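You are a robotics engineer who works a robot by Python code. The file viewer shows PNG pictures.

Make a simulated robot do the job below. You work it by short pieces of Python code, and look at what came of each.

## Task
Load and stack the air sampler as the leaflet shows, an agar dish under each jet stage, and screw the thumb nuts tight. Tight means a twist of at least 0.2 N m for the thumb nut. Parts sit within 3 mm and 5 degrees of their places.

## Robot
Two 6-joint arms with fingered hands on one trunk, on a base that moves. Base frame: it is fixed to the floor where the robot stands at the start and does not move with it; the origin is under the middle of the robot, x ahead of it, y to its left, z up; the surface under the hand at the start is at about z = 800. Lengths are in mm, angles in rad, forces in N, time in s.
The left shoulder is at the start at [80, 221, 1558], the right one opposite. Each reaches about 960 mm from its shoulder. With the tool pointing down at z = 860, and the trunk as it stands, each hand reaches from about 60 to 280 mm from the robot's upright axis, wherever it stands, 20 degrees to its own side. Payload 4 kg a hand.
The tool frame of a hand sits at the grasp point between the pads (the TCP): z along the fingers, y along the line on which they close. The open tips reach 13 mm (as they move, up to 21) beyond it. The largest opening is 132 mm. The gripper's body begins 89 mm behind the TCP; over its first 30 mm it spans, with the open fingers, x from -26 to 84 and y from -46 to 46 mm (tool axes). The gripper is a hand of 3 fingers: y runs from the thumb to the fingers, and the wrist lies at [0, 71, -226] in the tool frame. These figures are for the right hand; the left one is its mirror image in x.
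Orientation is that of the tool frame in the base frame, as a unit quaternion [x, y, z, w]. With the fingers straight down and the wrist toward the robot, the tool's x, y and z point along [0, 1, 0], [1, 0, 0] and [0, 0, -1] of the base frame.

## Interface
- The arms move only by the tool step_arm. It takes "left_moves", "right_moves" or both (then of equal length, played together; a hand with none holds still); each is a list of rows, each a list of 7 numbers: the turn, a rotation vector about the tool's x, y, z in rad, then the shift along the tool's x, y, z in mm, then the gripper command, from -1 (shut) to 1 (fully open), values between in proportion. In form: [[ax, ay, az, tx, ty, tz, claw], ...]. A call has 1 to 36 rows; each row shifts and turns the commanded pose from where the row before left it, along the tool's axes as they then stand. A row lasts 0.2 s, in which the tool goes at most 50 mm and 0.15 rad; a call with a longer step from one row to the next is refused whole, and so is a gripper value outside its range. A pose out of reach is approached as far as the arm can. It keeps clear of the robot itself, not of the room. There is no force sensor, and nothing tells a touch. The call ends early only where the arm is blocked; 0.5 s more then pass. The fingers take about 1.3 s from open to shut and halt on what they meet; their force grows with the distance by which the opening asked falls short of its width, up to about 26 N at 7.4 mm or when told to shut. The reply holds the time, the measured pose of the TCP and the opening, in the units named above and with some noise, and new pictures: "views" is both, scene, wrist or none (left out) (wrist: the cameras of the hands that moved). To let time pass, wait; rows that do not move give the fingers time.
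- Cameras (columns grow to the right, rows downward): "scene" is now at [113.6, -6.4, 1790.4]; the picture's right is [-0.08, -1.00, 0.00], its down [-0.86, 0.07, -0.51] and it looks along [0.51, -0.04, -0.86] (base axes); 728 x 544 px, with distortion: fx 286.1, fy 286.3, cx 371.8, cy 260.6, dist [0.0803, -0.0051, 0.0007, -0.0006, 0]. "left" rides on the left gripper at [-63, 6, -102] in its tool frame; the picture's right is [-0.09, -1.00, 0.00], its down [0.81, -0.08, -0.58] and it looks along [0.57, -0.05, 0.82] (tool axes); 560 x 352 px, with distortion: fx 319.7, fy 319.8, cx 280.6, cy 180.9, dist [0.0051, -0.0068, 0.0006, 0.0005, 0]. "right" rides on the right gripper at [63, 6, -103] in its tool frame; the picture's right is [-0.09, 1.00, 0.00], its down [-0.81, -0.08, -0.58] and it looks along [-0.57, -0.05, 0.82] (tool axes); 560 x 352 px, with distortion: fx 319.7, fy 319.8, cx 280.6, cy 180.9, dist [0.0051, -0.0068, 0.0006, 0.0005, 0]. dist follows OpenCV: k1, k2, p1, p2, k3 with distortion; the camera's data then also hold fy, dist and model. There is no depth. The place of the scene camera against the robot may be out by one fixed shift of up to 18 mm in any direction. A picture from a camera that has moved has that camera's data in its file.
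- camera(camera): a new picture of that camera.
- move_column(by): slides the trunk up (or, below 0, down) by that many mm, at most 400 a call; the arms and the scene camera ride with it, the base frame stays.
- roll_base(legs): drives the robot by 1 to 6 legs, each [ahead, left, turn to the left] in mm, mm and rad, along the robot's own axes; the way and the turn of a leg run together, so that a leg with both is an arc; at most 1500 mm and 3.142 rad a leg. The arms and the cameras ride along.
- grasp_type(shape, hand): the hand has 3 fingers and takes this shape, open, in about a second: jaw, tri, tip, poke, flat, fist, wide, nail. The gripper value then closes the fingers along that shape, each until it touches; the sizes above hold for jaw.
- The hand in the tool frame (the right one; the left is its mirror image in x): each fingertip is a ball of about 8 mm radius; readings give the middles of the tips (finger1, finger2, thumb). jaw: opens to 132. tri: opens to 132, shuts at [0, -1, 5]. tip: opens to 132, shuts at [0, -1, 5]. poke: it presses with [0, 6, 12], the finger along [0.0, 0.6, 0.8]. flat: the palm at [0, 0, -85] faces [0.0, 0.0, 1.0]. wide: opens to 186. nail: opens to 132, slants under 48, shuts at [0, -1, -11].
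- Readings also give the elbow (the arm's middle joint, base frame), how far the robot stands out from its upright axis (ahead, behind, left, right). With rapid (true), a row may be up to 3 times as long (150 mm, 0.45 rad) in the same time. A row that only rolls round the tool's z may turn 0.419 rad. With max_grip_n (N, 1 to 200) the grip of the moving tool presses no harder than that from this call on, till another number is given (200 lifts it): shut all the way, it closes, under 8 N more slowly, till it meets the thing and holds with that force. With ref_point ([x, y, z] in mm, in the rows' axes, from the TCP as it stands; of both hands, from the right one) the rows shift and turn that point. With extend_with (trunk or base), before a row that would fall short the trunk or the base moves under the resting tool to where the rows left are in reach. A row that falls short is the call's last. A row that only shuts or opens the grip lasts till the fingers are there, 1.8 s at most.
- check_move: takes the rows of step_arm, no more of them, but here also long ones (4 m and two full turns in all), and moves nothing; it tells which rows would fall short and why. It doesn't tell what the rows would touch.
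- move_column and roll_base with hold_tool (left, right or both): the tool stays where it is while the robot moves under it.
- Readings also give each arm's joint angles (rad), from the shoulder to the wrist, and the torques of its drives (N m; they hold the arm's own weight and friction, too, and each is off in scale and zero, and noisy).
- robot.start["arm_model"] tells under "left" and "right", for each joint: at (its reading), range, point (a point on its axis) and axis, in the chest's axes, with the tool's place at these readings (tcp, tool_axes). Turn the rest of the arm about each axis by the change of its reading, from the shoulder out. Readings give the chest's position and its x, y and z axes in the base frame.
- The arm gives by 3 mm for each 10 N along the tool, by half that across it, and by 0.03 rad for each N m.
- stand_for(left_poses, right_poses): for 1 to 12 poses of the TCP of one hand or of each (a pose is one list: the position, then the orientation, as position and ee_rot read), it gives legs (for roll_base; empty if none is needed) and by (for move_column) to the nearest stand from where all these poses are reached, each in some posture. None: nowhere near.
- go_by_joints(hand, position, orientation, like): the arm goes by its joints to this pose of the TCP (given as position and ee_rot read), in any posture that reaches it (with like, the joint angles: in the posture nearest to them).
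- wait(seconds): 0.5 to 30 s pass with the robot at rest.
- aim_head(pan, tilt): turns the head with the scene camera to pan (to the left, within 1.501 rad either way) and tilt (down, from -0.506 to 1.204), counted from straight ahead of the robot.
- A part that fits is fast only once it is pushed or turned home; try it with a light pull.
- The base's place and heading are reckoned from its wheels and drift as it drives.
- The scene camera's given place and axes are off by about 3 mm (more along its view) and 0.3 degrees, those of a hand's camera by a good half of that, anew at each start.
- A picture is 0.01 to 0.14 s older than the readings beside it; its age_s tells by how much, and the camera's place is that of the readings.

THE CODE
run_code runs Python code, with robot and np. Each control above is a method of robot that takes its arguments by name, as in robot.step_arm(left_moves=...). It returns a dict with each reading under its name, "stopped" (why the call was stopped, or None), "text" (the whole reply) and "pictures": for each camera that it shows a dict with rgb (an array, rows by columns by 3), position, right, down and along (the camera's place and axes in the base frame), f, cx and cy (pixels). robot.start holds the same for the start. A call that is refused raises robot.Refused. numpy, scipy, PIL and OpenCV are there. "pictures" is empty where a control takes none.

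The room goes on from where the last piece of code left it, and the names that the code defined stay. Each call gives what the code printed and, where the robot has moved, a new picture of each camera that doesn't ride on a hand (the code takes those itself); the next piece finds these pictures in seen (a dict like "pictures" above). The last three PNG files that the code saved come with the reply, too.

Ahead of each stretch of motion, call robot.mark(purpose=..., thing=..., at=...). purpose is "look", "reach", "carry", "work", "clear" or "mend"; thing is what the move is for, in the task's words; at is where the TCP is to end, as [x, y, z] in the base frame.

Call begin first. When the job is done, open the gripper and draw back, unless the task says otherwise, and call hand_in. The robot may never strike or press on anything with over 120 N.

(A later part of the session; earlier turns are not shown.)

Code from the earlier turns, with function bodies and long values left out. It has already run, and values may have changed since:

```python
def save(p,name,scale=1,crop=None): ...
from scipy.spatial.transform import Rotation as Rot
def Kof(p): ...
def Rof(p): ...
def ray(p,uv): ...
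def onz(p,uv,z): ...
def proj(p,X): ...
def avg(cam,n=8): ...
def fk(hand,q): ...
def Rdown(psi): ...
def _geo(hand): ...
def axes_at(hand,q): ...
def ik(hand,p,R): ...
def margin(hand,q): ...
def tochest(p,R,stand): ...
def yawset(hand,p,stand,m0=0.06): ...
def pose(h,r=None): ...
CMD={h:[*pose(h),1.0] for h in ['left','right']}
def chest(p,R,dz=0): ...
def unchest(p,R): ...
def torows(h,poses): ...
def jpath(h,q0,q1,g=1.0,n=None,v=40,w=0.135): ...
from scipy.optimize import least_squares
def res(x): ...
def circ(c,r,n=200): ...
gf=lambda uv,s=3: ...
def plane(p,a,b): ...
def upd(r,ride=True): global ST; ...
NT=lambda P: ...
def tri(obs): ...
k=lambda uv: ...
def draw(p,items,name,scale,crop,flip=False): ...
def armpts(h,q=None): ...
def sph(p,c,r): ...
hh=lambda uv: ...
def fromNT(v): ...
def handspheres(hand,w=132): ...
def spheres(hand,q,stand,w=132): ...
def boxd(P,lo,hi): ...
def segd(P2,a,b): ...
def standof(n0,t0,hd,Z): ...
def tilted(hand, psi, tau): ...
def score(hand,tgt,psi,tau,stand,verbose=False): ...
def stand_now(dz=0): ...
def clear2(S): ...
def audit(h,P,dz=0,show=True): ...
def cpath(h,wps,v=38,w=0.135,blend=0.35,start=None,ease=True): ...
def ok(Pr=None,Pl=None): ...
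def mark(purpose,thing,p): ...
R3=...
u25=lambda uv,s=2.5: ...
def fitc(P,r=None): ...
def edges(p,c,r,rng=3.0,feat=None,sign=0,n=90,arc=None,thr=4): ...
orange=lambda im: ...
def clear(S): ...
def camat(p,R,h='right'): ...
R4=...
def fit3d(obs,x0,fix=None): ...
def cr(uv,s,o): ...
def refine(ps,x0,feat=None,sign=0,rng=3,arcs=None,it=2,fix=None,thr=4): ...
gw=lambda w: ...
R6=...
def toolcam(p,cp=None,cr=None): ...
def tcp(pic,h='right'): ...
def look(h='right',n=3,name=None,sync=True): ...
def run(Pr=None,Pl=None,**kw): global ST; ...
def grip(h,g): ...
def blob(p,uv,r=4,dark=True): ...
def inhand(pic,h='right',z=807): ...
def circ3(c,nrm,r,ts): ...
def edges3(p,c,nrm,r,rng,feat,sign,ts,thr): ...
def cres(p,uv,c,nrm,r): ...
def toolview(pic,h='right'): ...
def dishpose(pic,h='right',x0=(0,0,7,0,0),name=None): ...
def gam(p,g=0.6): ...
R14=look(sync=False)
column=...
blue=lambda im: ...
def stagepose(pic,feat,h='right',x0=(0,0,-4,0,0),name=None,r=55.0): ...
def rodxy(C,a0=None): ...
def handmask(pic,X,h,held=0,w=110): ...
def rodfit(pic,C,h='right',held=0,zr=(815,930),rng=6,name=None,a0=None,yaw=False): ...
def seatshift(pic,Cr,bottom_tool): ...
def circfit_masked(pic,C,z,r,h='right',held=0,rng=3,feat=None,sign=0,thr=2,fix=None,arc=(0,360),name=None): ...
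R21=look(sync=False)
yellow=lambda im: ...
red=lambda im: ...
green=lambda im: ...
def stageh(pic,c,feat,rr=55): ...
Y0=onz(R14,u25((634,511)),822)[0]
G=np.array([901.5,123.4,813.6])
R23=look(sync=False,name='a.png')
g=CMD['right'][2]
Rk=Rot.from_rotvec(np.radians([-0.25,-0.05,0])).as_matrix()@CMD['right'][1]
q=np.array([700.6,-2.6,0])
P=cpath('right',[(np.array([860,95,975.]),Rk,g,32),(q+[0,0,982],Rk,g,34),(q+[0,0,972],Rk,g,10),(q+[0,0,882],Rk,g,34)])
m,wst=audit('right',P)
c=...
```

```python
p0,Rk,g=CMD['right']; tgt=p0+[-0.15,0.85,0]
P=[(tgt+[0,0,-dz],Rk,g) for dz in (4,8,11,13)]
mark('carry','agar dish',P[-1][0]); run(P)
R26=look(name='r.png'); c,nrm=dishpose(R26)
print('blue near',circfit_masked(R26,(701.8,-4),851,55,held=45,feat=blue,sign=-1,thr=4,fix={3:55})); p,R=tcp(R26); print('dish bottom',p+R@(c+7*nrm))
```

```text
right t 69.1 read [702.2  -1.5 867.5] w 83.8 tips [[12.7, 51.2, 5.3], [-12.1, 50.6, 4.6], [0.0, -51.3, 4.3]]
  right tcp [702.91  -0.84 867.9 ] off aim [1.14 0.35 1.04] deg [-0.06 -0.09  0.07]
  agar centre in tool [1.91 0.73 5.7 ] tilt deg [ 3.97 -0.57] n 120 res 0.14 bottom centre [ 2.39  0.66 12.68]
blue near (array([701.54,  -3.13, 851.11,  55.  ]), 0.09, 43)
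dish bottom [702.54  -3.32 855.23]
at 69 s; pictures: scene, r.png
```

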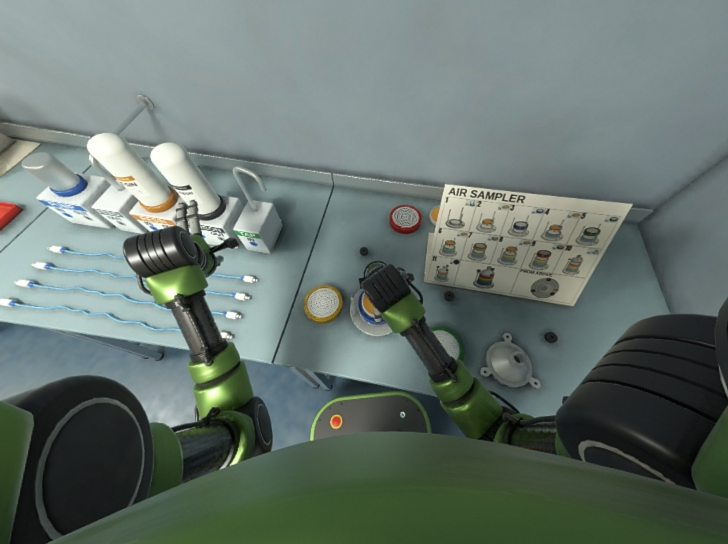

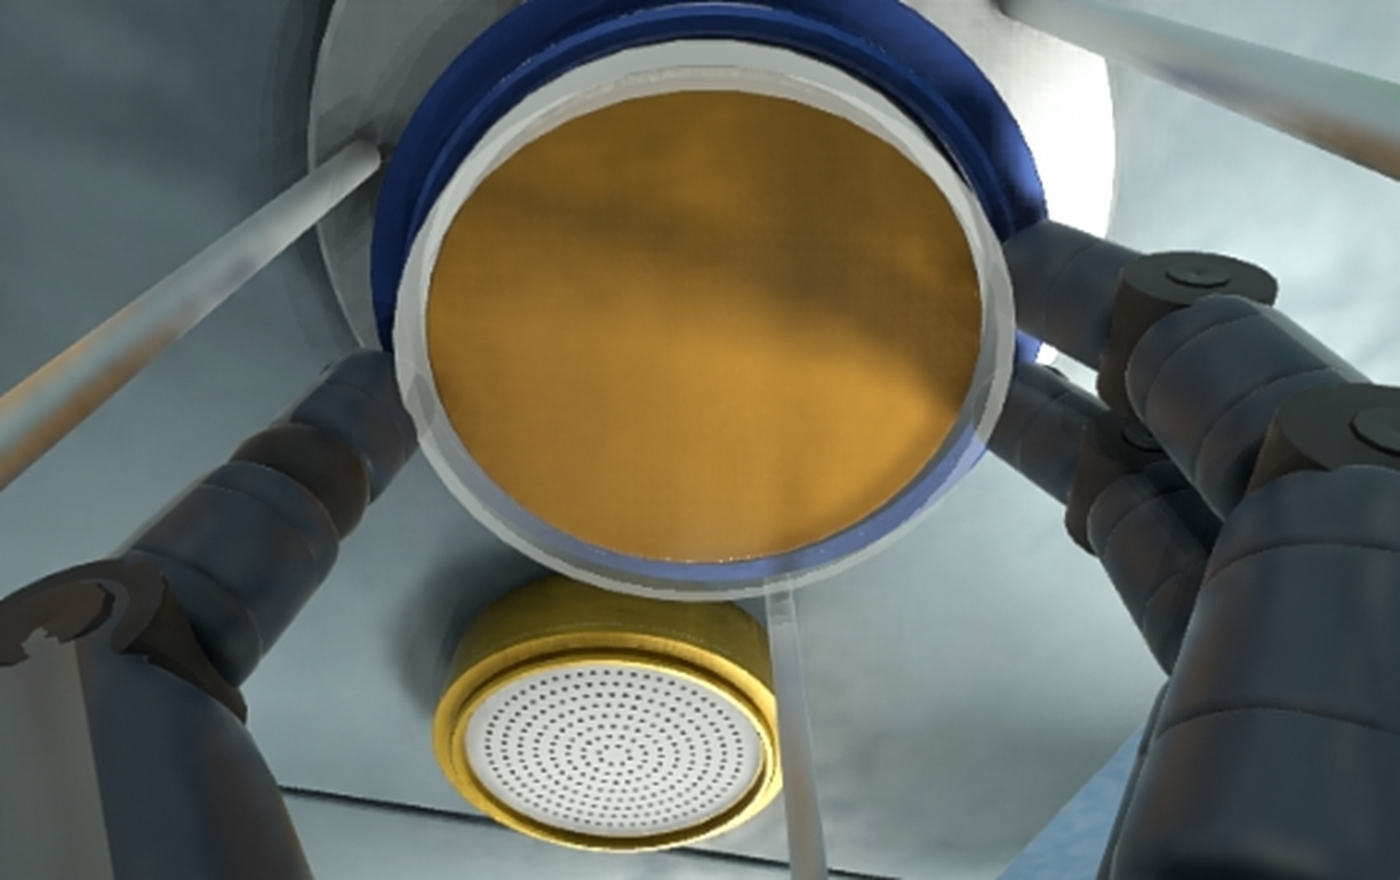

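```python
p0,Rk,g=CMD['right']; tgt=p0+[-1.1,-0.1,-1.2]
P=[(p0+[-1.1,-0.1,0],Rk,g),(tgt,Rk,g),(tgt,Rk,gw(98))]
mark('carry','agar dish',tgt); run(P)
R27=look(name='r.png'); c,nrm=dishpose(R27)
print('blue near',circfit_masked(R27,(701.8,-4),851,55,held=45,feat=blue,sign=-1,thr=4,fix={3:55})); p,R=tcp(R27); print('dish bottom',p+R@(c+7*nrm))
```

```text
right t 70.6 read [700.4  -0.7 865.3] w 96.7 tips [[11.8, 57.3, 4.8], [-12.4, 56.4, 5.0], [0.2, -57.7, 4.4]]
  right tcp [702.54  -0.75 865.1 ] off aim [ 0.73  0.19 -1.61] deg [-0.01  0.03 -0.08]
  agar centre in tool [2.48 0.6  5.61] tilt deg [1.23 0.24] n 120 res 0.11 bottom centre [ 2.63  0.63 12.61]
blue near (array([703.17,  -3.41, 850.  ,  55.  ]), 0.07, 52)
dish bottom [702.21  -3.47 852.49]
at 71 s; pictures: scene, r.png
```

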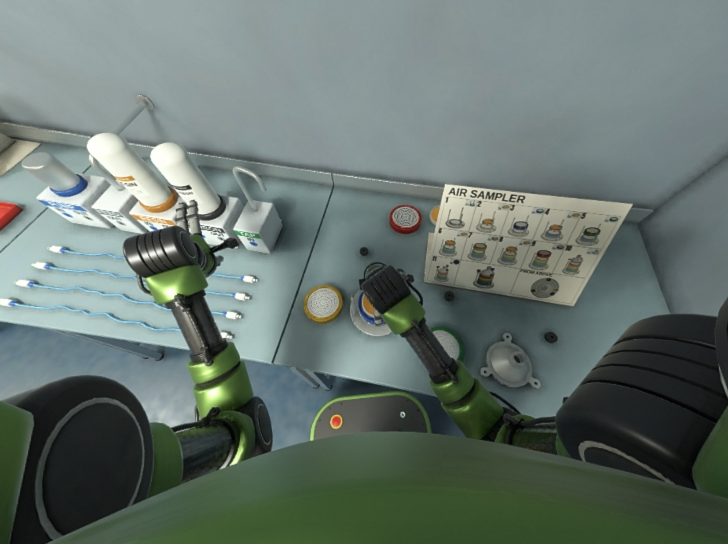

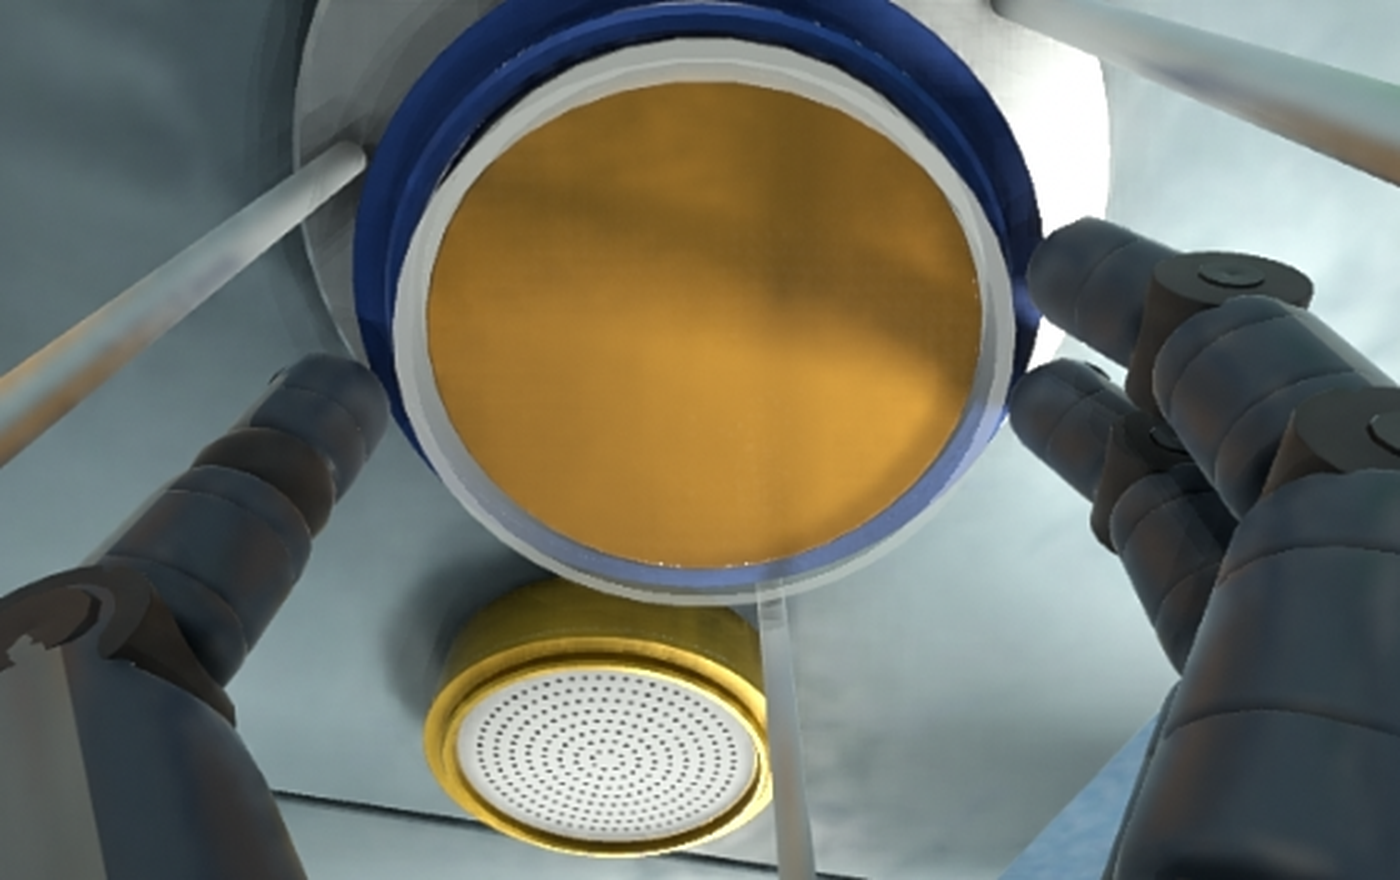

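```python
GR=np.array([578,-164,817.5])
for dz in (0,40,80):
  for psi in (120,140,160):
    print(dz,psi,[ (lambda s:None if not s else tuple(np.round(margin('right',s[0]),2)))(ik('right',*chest(GR+[0,0,z],Rdown(psi),dz))) for z in (0,60,120)])
p0,Rk,g=CMD['right']
P=cpath('right',[(np.array([701.3,-3.0,975.]),Rdown(186),gw(100),40),(np.array([660,-90,972.]),Rdown(170),gw(122),40),(GR+[0,0,70],Rdown(150),gw(126),40)]); m,wst=audit('right',P); print(ok(P))
```

```text
0 120 [(np.float64(0.28), np.float64(4.0)), (np.float64(0.12), np.float64(4.0)), (np.float64(-0.03), np.float64(4.0))]
0 140 [(np.float64(0.24), np.float64(4.0)), (np.float64(0.08), np.float64(4.0)), (np.float64(-0.07), np.float64(4.0))]
0 160 [(np.float64(0.22), np.float64(4.0)), (np.float64(0.05), np.float64(4.0)), (np.float64(-0.1), np.float64(4.0))]
40 120 [(np.float64(0.4), np.float64(4.0)), (np.float64(0.22), np.float64(4.0)), (np.float64(0.07), np.float64(4.0))]
40 140 [(np.float64(0.36), np.float64(4.0)), (np.float64(0.19), np.float64(4.0)), (np.float64(0.03), np.float64(4.0))]
40 160 [(np.float64(0.34), np.float64(4.0)), (np.float64(0.16), np.float64(4.0)), (np.float64(-0.0), np.float64(4.0))]
80 120 [(np.float64(0.52), np.float64(4.0)), (np.float64(0.34), np.float64(4.0)), (np.float64(0.17), np.float64(4.0))]
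80 140 [(np.float64(0.49), np.float64(4.0)), (np.float64(0.3), np.float64(4.0)), (np.float64(0.13), np.float64(4.0))]
80 160 [(np.float64(0.47), np.float64(4.0)), (np.float64(0.28), np.float64(4.0)), (np.float64(0.11), np.float64(4.0))]
right 11 rows; joint margin 0.01 (j4) max dq 0.12 {'rods': 11, 'table': 65}
right hand would fall short: row 7, 8 (row 7: joint 3 at its end (1 is at the shoulder); short by 10.0 mm and 0.017 rad; another posture of the arm reaches the last pose; with extend_with the robot looks for a place from which the rows are in reach)
right fingertips at the last pose, as now bent (base frame): [[521.0, -147.0, 883.0], [533.0, -126.0, 883.0], [627.0, -194.0, 884.0]]
False
at 71 s; pictures: scene
```

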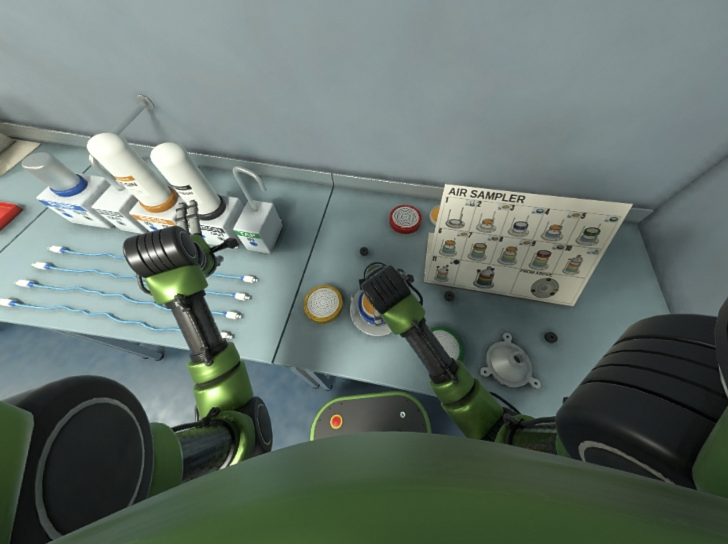

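```python
mark('clear','agar dish',CMD['right'][0]+[0,0,110]); column(110)
R28=look(sync=False); save(R28,'a.png',2.5)
P=cpath('right',[(np.array([610,-125,968.]),Rdown(165),gw(122),42),(GR+[0,0,70],Rdown(150),gw(126),40)]); m,wst=audit('right',P)
if m>0.05 and min(wst.values())>10 and ok(P):
    mark('reach','green jet stage',P[-1][0]); run(P)
    R29=look(name='r.png'); print(refine([R29],[*GR[:2],822,55],green,-1,9,arcs=[(-30,150)],fix={3:55},it=3))
```

```text
{'time': 72.5, 'stopped': None, 'chest position': [304.6, 45.7, 1473.9], 'right_position': [699.9, -1.9, 974.9], 'left_position': [852.0, 412.3, 1123.0]}
  right tcp [701.54  -2.95 974.56] off aim [-1.   -2.2  -0.54] deg [ 0.06 -0.13 -0.06]
right 8 rows; joint margin 0.20 (j4) max dq 0.12 {'rods': 21, 'table': 77}
right t 74.7 read [ 575.4 -164.5  886.7] w 124.1 tips [[12.0, 71.1, 5.9], [-11.7, 70.4, 5.2], [-0.2, -71.6, 3.7]]
  right tcp [ 576.76 -164.54  885.78] off aim [-1.24 -0.54 -1.72] deg [0.18 0.13 0.44]
(array([ 574.91, -162.68,  821.93,   55.  ]), 0.07, [90])
at 75 s; pictures: scene, a.png, r.png
```

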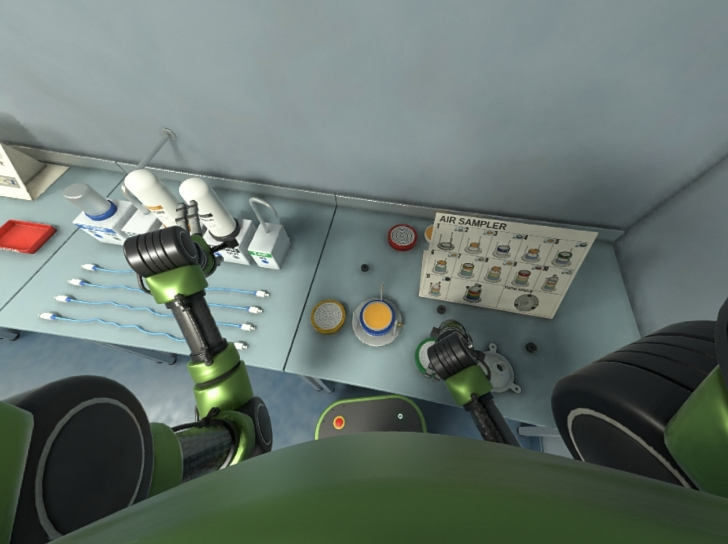

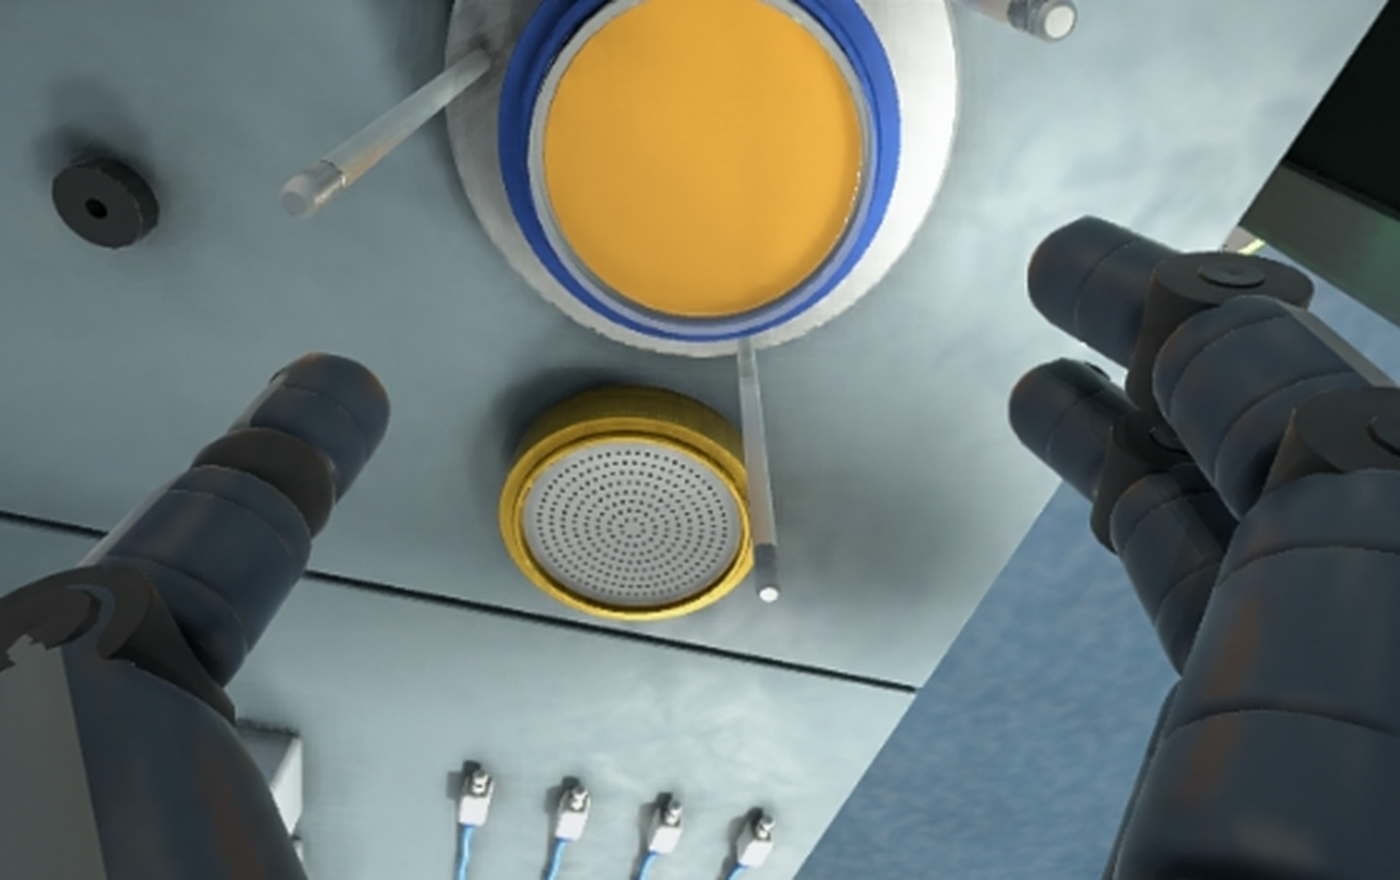

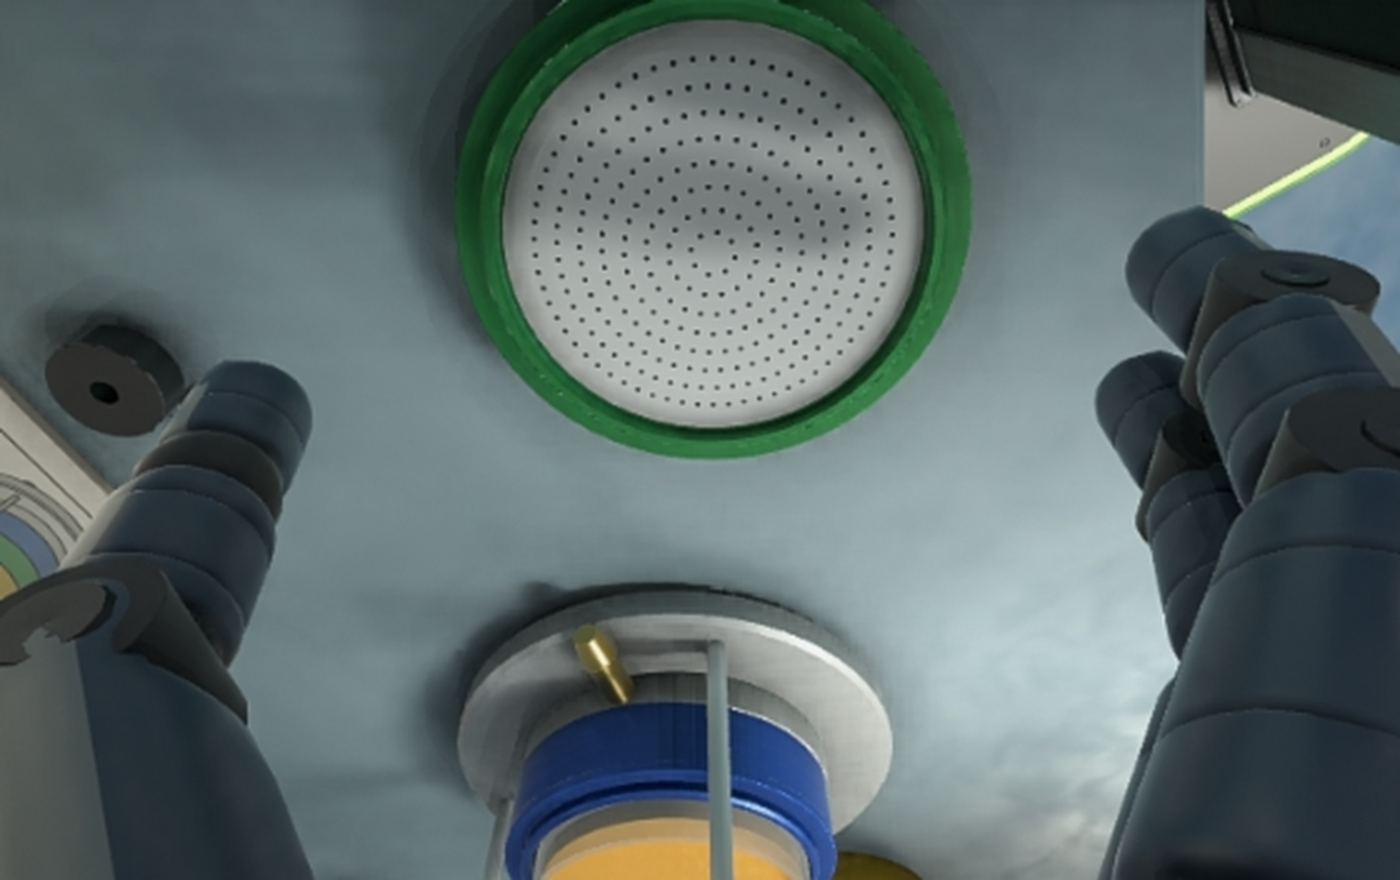

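```python
save(R29,'a.png',7,(180,230,360,352))
G=np.array([574.9,-162.7,817.5]); Rk=Rot.from_rotvec(np.radians([-0.15,-0.1,0])).as_matrix()@CMD['right'][1]
P=cpath('right',[(G+[0,0,25],Rk,gw(124)),(G,Rk,gw(124),14)]); m,wst=audit('right',P)
mark('reach','green jet stage',G); run(P+[(G,Rk,gw(103))])
R30=look(sync=False); c,nrm=stagepose(R30,green)
if abs(c[0])<3.5 and abs(c[1])<3:
    P=cpath('right',[(G+[3,3,35],Rk,gw(103),18)])
    mark('carry','green jet stage',P[-1][0]); run(P)
    R31=look(sync=False); stagepose(R31,green,name='r.png')
```

```text
right 5 rows; joint margin 0.38 (j4) max dq 0.07 {'rods': 91, 'table': 7}
right t 77.3 read [ 575.8 -162.3  819.3] w 107.8 tips [[12.5, 59.7, 5.9], [-12.1, 60.1, 5.6], [-0.4, -58.1, 4.9]]
  right tcp [ 576.09 -162.42  819.67] off aim [1.19 0.28 2.17] deg [ 0.19 -0.14 -0.55]
  shoulder centre in tool [ 0.67  0.88 -3.37] tilt deg [ 0.46 -0.06] n 50 38 38 res 0.05 bottom centre [ 0.84  0.85 18.63]
right t 78.6 read [ 576.4 -159.2  854.2] w 108.2 tips [[12.5, 59.7, 5.9], [-12.1, 60.1, 5.6], [0.3, -60.3, 4.9]]
  right tcp [ 578.49 -158.67  853.48] off aim [0.59 1.03 0.98] deg [ 0.06 -0.18 -0.57]
  shoulder centre in tool [ 0.65  0.6  -3.14] tilt deg [ 0.24 -0.03] n 50 38 37 res 0.05 bottom centre [ 0.74  0.59 18.86]
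at 79 s; pictures: scene, a.png, r.png
```

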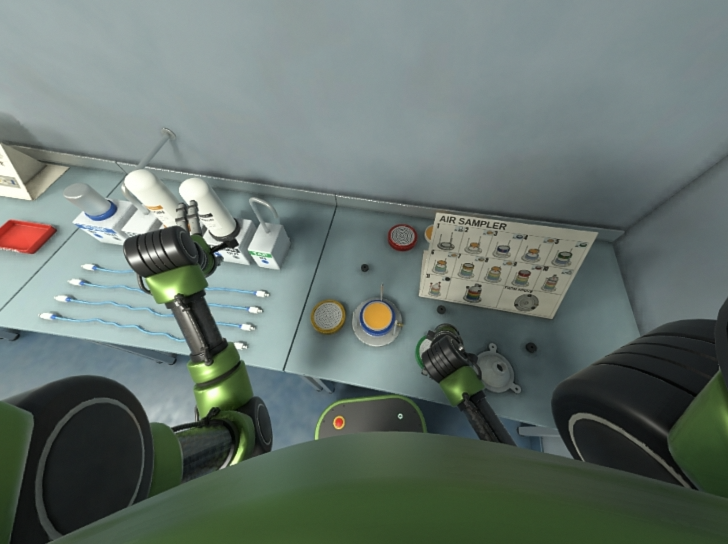

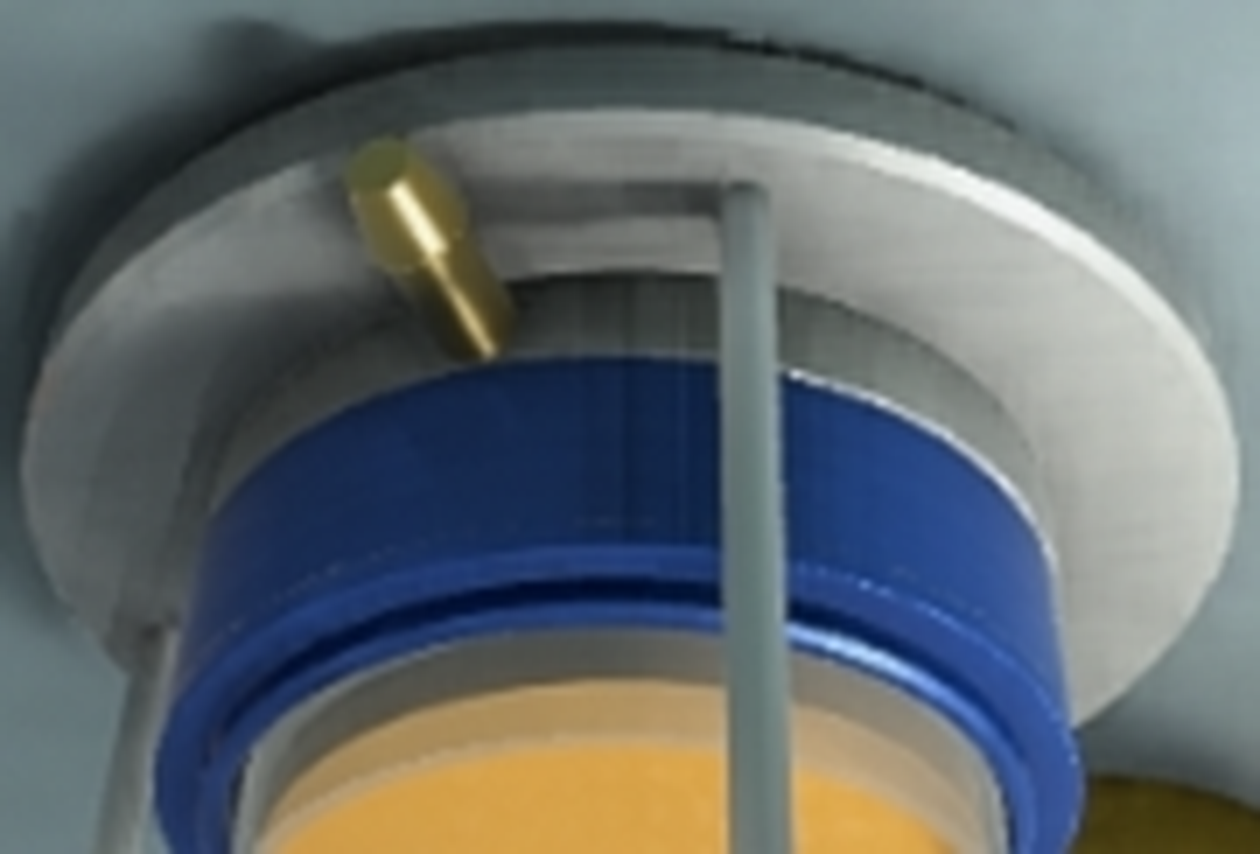

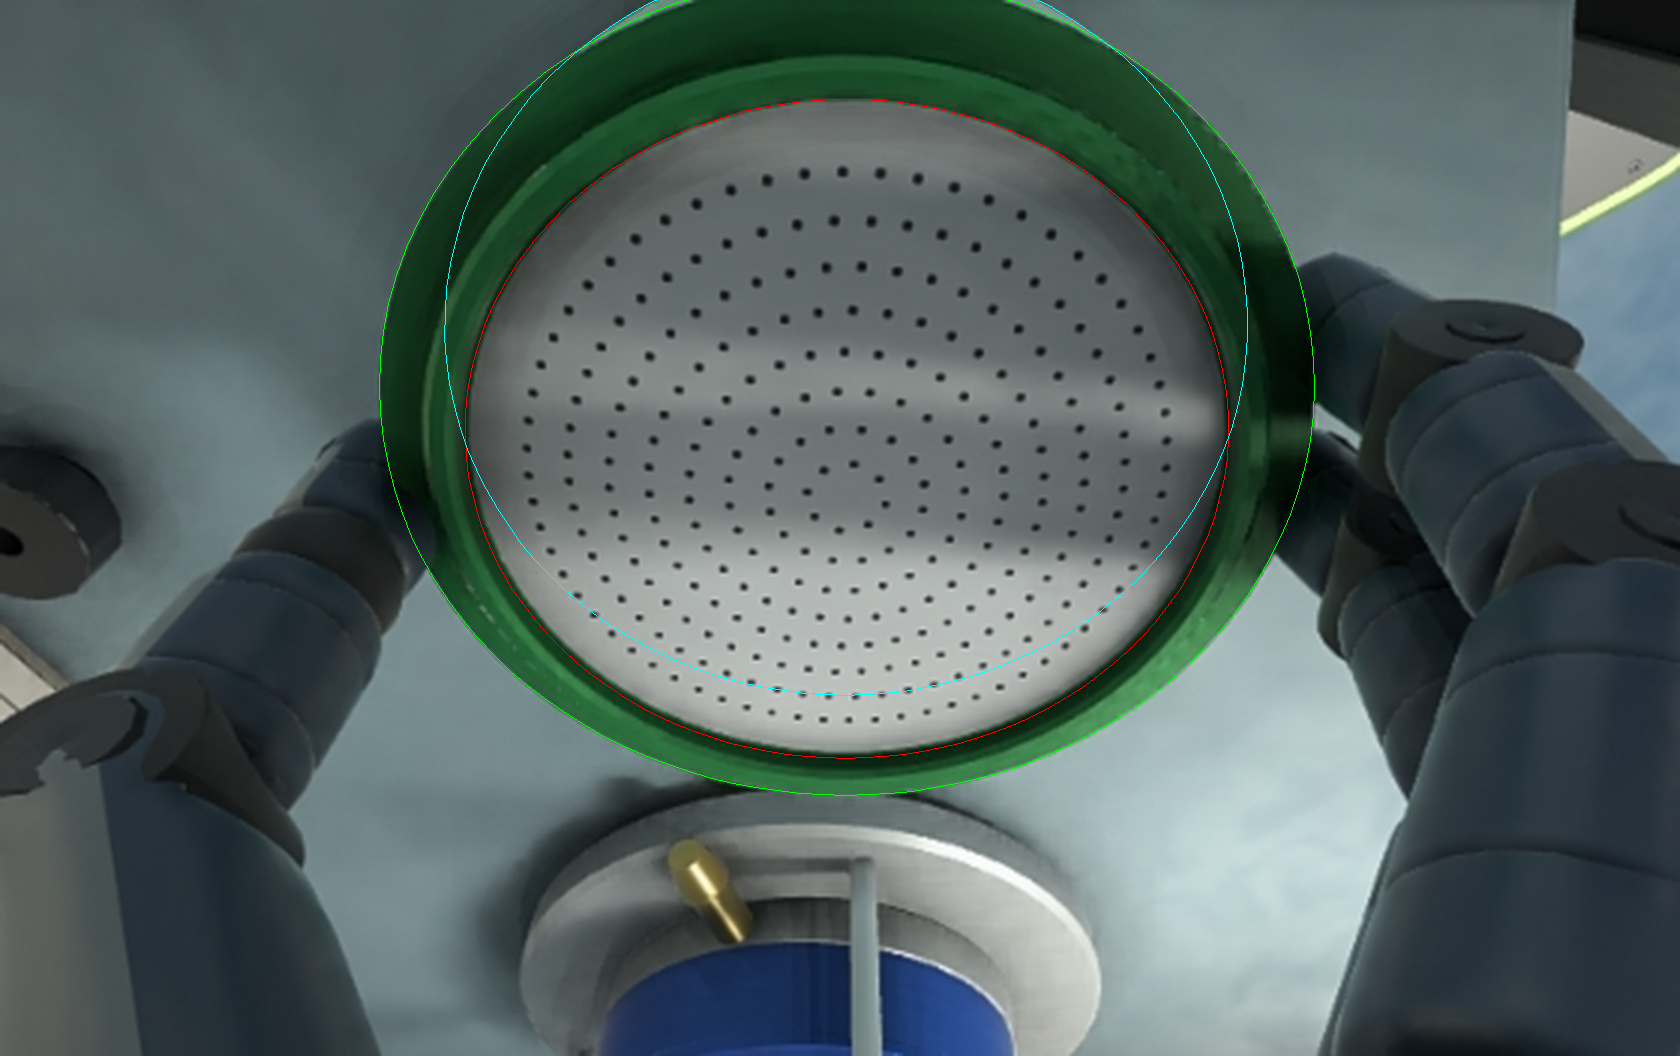

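```python
g=CMD['right'][2]; Rc=CMD['right'][1]; Rk=Rot.from_euler('z',36,degrees=True).as_matrix()@Rc
q=np.array([702.0,-3.4,0])
P=cpath('right',[(np.array([592,-138,985.]),Rot.from_euler('z',12,degrees=True).as_matrix()@Rc,g,32),(q+[0,0,992],Rk,g,34),(q+[0,0,982],Rk,g,8),(q+[0,0,892],Rk,g,34)]); m,wst=audit('right',P)
for p,R,_ in P: print(p)
if m>0.03 and min(wst.values())>8 and ok(P):
    mark('carry','green jet stage',P[-1][0]); run(P)
    R32=look(); c,nrm=stagepose(R32,green); Cr=rodfit(R32,[701,-2.8],held=55,zr=(830,930),rng=2.5,name='r.png'); p,R=tcp(R32); print('stage bottom',p+R@(c+24*nrm))
```

```text
right 15 rows; joint margin 0.12 (j4) max dq 0.10 {'rods': 11, 'table': 51}
[ 578.86 -158.23  861.49]
[ 581.35 -154.4   884.88]
[ 584.74 -149.17  916.78]
[ 588.13 -143.95  948.67]
[ 595.43 -134.18  974.1 ]
[ 611.05 -114.71  985.78]
[632.63 -88.29 987.59]
[654.46 -61.58 988.97]
[676.29 -34.86 990.36]
[693.87 -13.35 989.9 ]
[701.61  -3.88 982.24]
[702.   -3.4 960. ]
[702.    -3.4  927.06]
[702.    -3.4  901.74]
[702.   -3.4 892. ]
right t 82.2 read [702.6  -7.3 894.8] w 105.4 tips [[12.5, 59.7, 5.9], [-12.1, 60.1, 5.6], [-0.2, -61.1, 3.9]]
  right tcp [703.7   -6.18 894.5 ] off aim [ 1.7  -2.78  2.5 ] deg [-0.09 -0.29 -0.24]
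  shoulder centre in tool [ 0.78  0.02 -3.57] tilt deg [-0.54 -0.28] n 50 27 40 res 0.05 bottom centre [ 0.58 -0.09 18.43]
   rod [767.77 -23.15] shift 1.10 r 3.0 score 6.35 n 27
   rod [685.24  65.2 ] shift 0.10 r 2.9 score 8.90 n 26
   rod [650.   -50.45] shift -0.90 r 2.9 score 12.67 n 52
  centre [700.71  -1.7 ] res [-0.04  0.04 -0.04] 
stage bottom [703.94  -6.76 874.07]
at 82 s; pictures: scene, r.png
```

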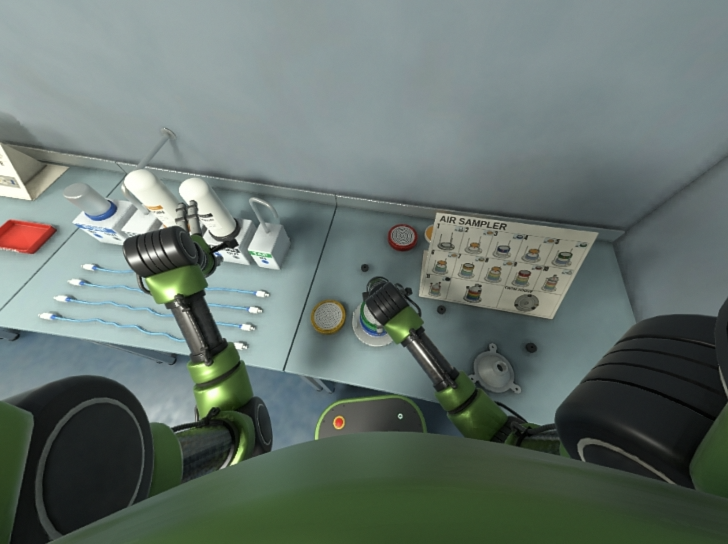

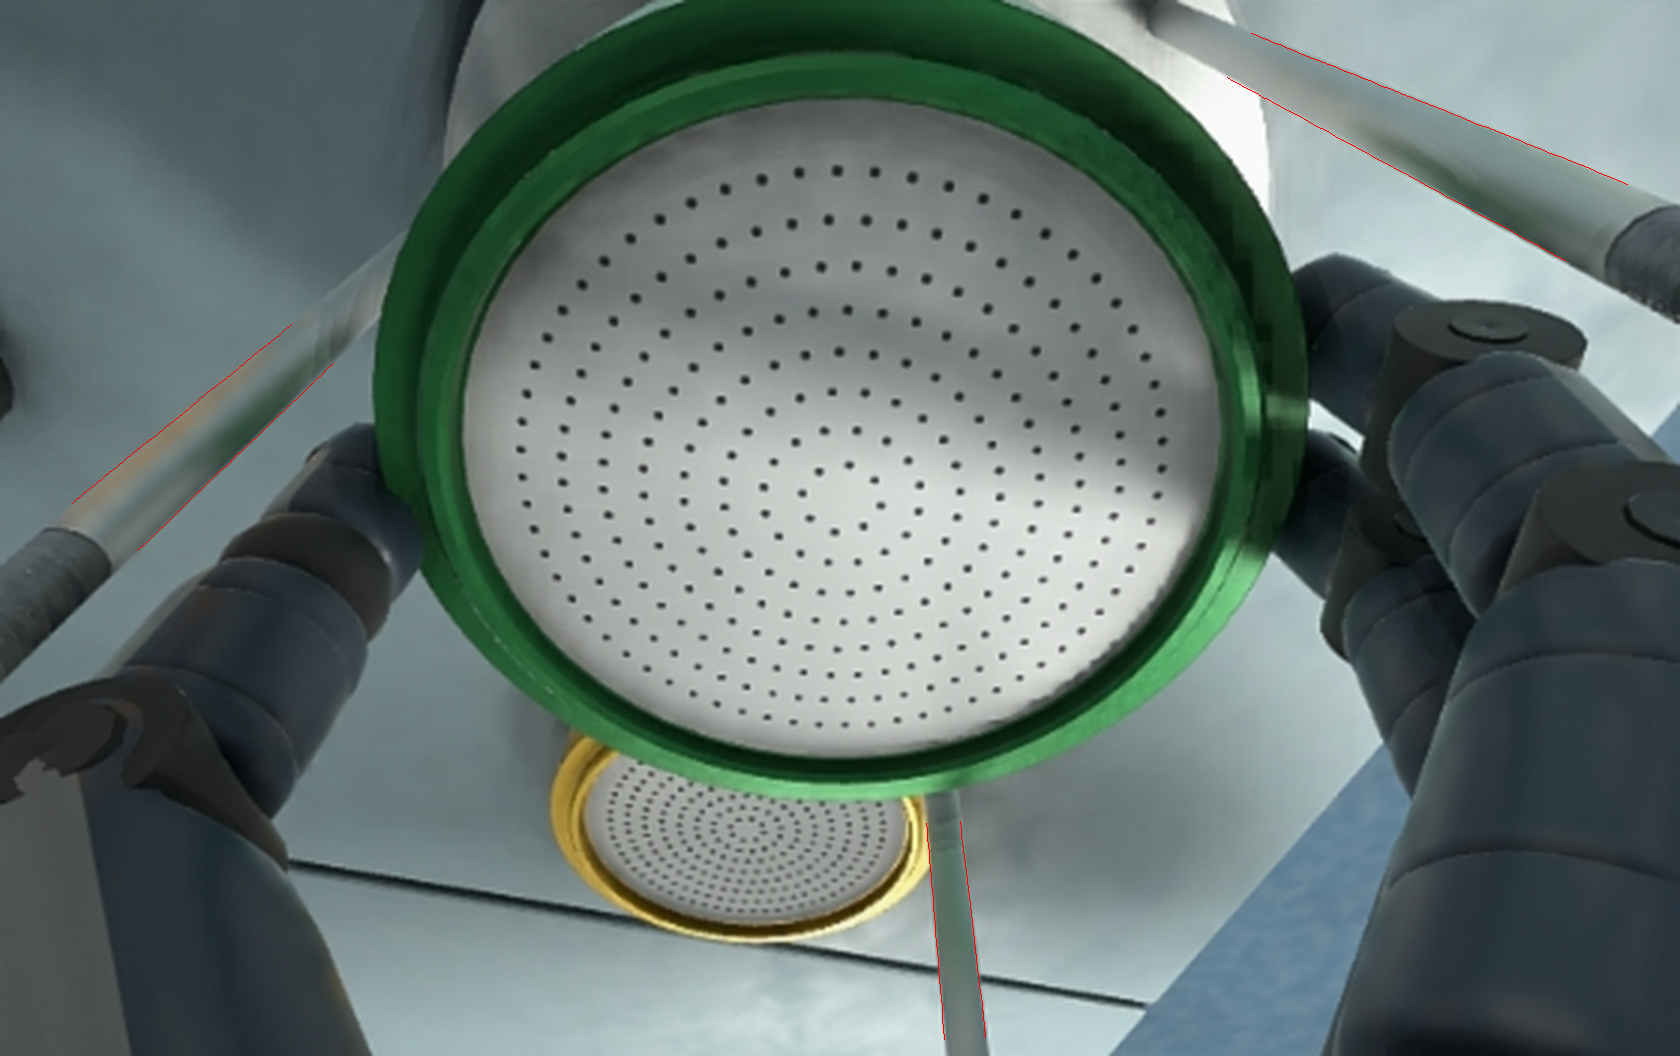

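```python
p0,Rk,g=CMD['right']; tgt=p0+[-2.3,3.75,0]
P=[(tgt+[0,0,-dz],Rk,g) for dz in (1,5,12,17,21,24,25.5)]
mark('carry','green jet stage',P[-1][0]); run(P)
R33=look(); c,nrm=stagepose(R33,green); Cr=rodfit(R33,[701,-2.5],held=55,zr=(830,930),rng=2.5,name='r.png'); p,R=tcp(R33); print('stage bottom',p+R@(c+24*nrm),'shoulder',p+R@c)
print('plate',circfit_masked(gam(R33,0.8),Cr+[0.7,-0.6],811,80,held=55,sign=-1,fix={3:80}))
```

```text
right t 84.3 read [700.5  -0.8 871.3] w 103.4 tips [[12.2, 60.6, 5.0], [-12.1, 60.0, 5.6], [0.1, -60.5, 5.0]]
  right tcp [701.04  -1.29 870.7 ] off aim [-0.36  1.14  1.7 ] deg [-0.    0.11  0.07]
  shoulder centre in tool [ 0.79  0.17 -5.38] tilt deg [ 1.43 -0.02] n 50 42 40 res 0.05 bottom centre [ 1.34  0.17 16.61]
   rod [767.77 -22.85] shift 0.30 r 3.0 score 6.54 n 33
   rod [685.24  65.5 ] shift 0.40 r 2.8 score 6.07 n 25
   rod [650.   -50.15] shift 0.20 r 2.9 score 15.29 n 22
  centre [700.54  -2.51] res [-0.07  0.05 -0.07] 
stage bottom [701.07  -2.71 852.09] shoulder [700.94  -2.08 876.08]
plate (array([701.29,  -2.87, 812.14,  80.  ]), 0.09, 24)
at 84 s; pictures: scene, r.png
```

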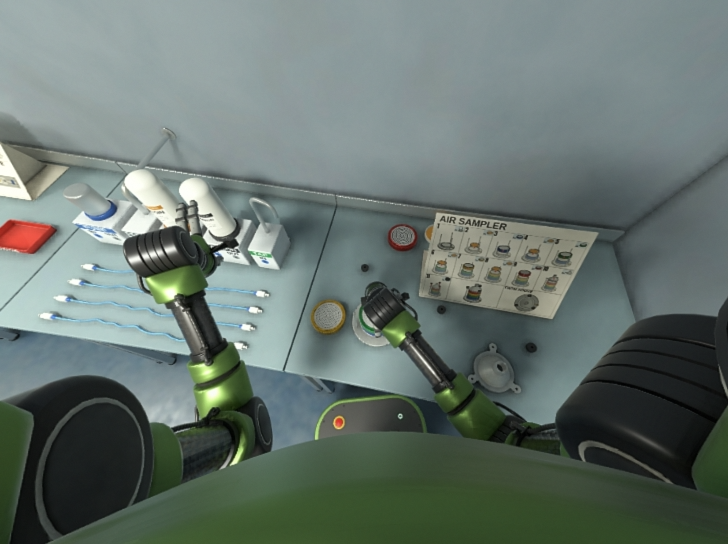

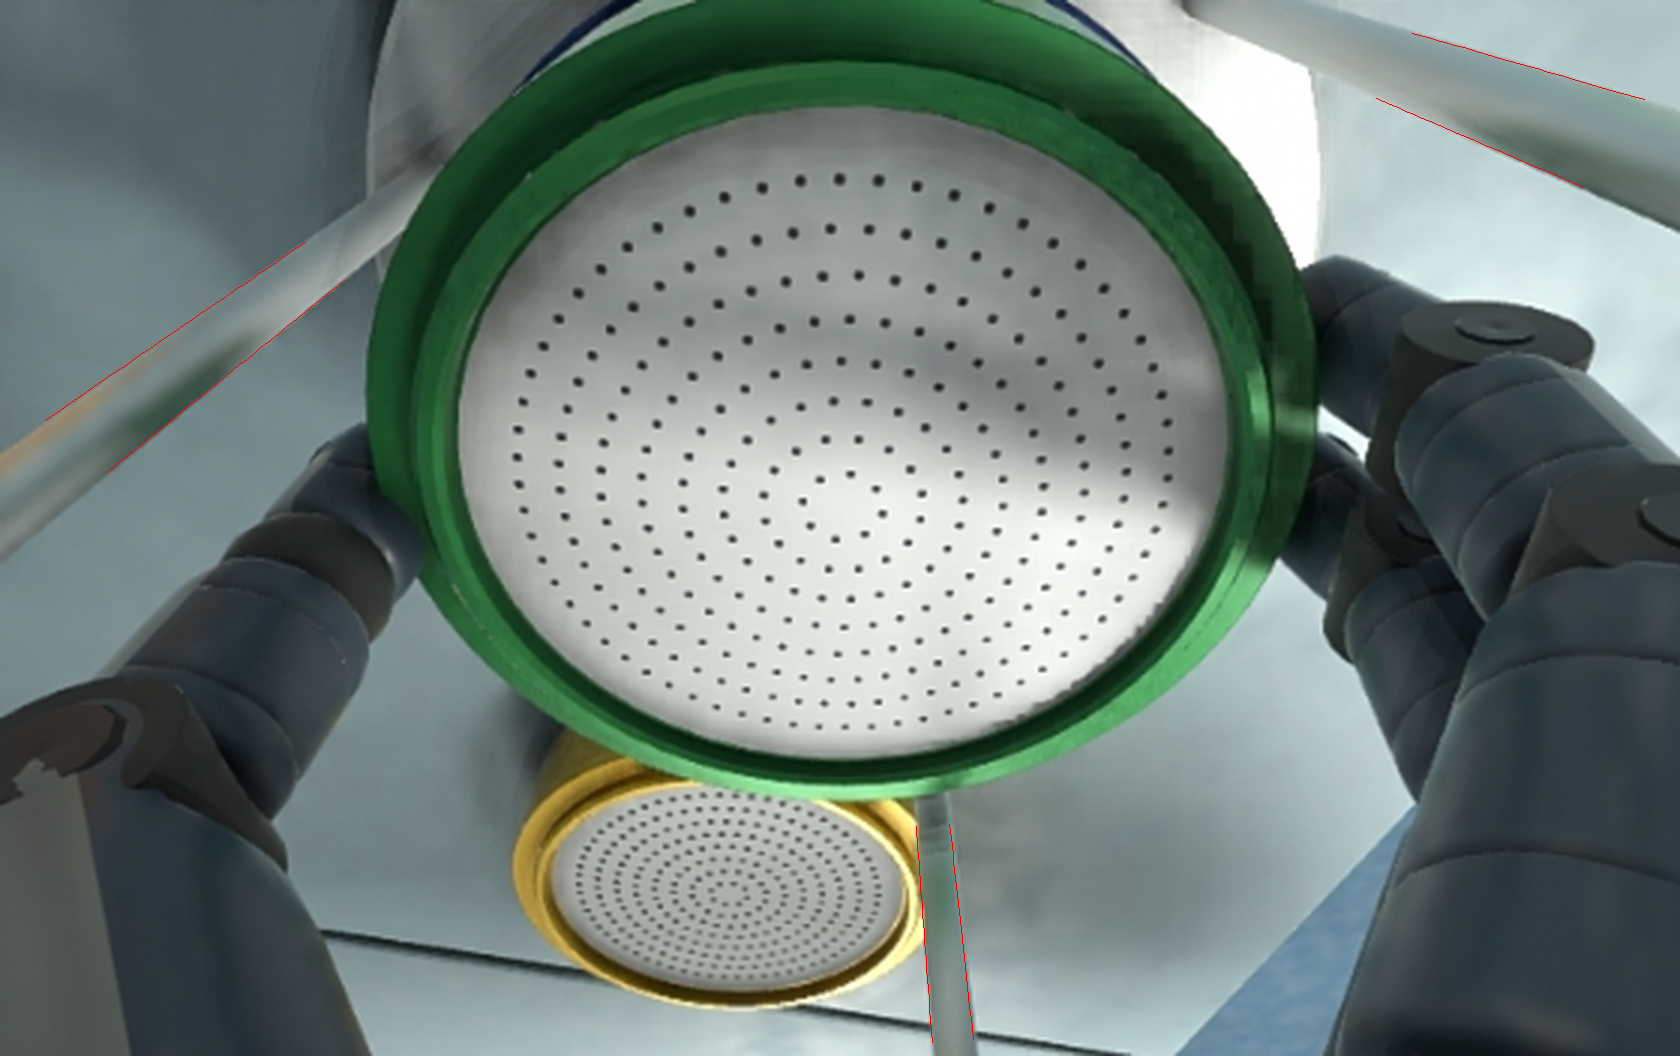

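```python
g=CMD['right'][2]; Rk=CMD['right'][1]; p0=CMD['right'][0]
P=[(p0+[0.45,-1.4,0],Rk,g),(p0+[0.45,-1.4,-1.5],Rk,g),(p0+[0.45,-1.4,-2.5],Rk,g)]
mark('work','green jet stage',P[-1][0]); run(P)
R34=look(); c,nrm=stagepose(R34,green); Cr=rodfit(R34,[701,-2.5],held=55,zr=(830,930),rng=2.5,name='r.png'); p,R=tcp(R34); print('stage bottom',p+R@(c+24*nrm),'shoulder',p+R@c)
print('plate',circfit_masked(gam(R34,0.8),Cr+[0.7,-0.6],811,80,held=55,sign=-1,fix={3:80}))
```

```text
right t 85.6 read [701.3  -1.6 869.7] w 104.0 tips [[11.3, 60.9, 5.4], [-12.1, 60.0, 5.6], [-0.1, -60.9, 4.1]]
  right tcp [701.61  -1.57 867.97] off aim [ 0.13  1.12 -0.23] deg [0.07 0.05 0.03]
  shoulder centre in tool [ 1.21  0.08 -6.3 ] tilt deg [-0.09  0.06] n 50 34 40 res 0.05 bottom centre [ 1.17  0.1  15.7 ]
   rod [767.77 -22.85] shift 0.30 r 3.0 score 6.21 n 32
   rod [685.24  65.5 ] shift -0.00 r 2.8 score 5.93 n 25
   rod [650.   -50.15] shift -0.10 r 3.0 score 14.39 n 23
  centre [700.91  -2.29] res [-0.08  0.06 -0.08] 
stage bottom [701.67  -2.75 850.27] shoulder [701.66  -2.77 874.27]
plate (array([701.83,  -2.86, 811.41,  80.  ]), 0.13, 24)
at 86 s; pictures: scene, r.png
```

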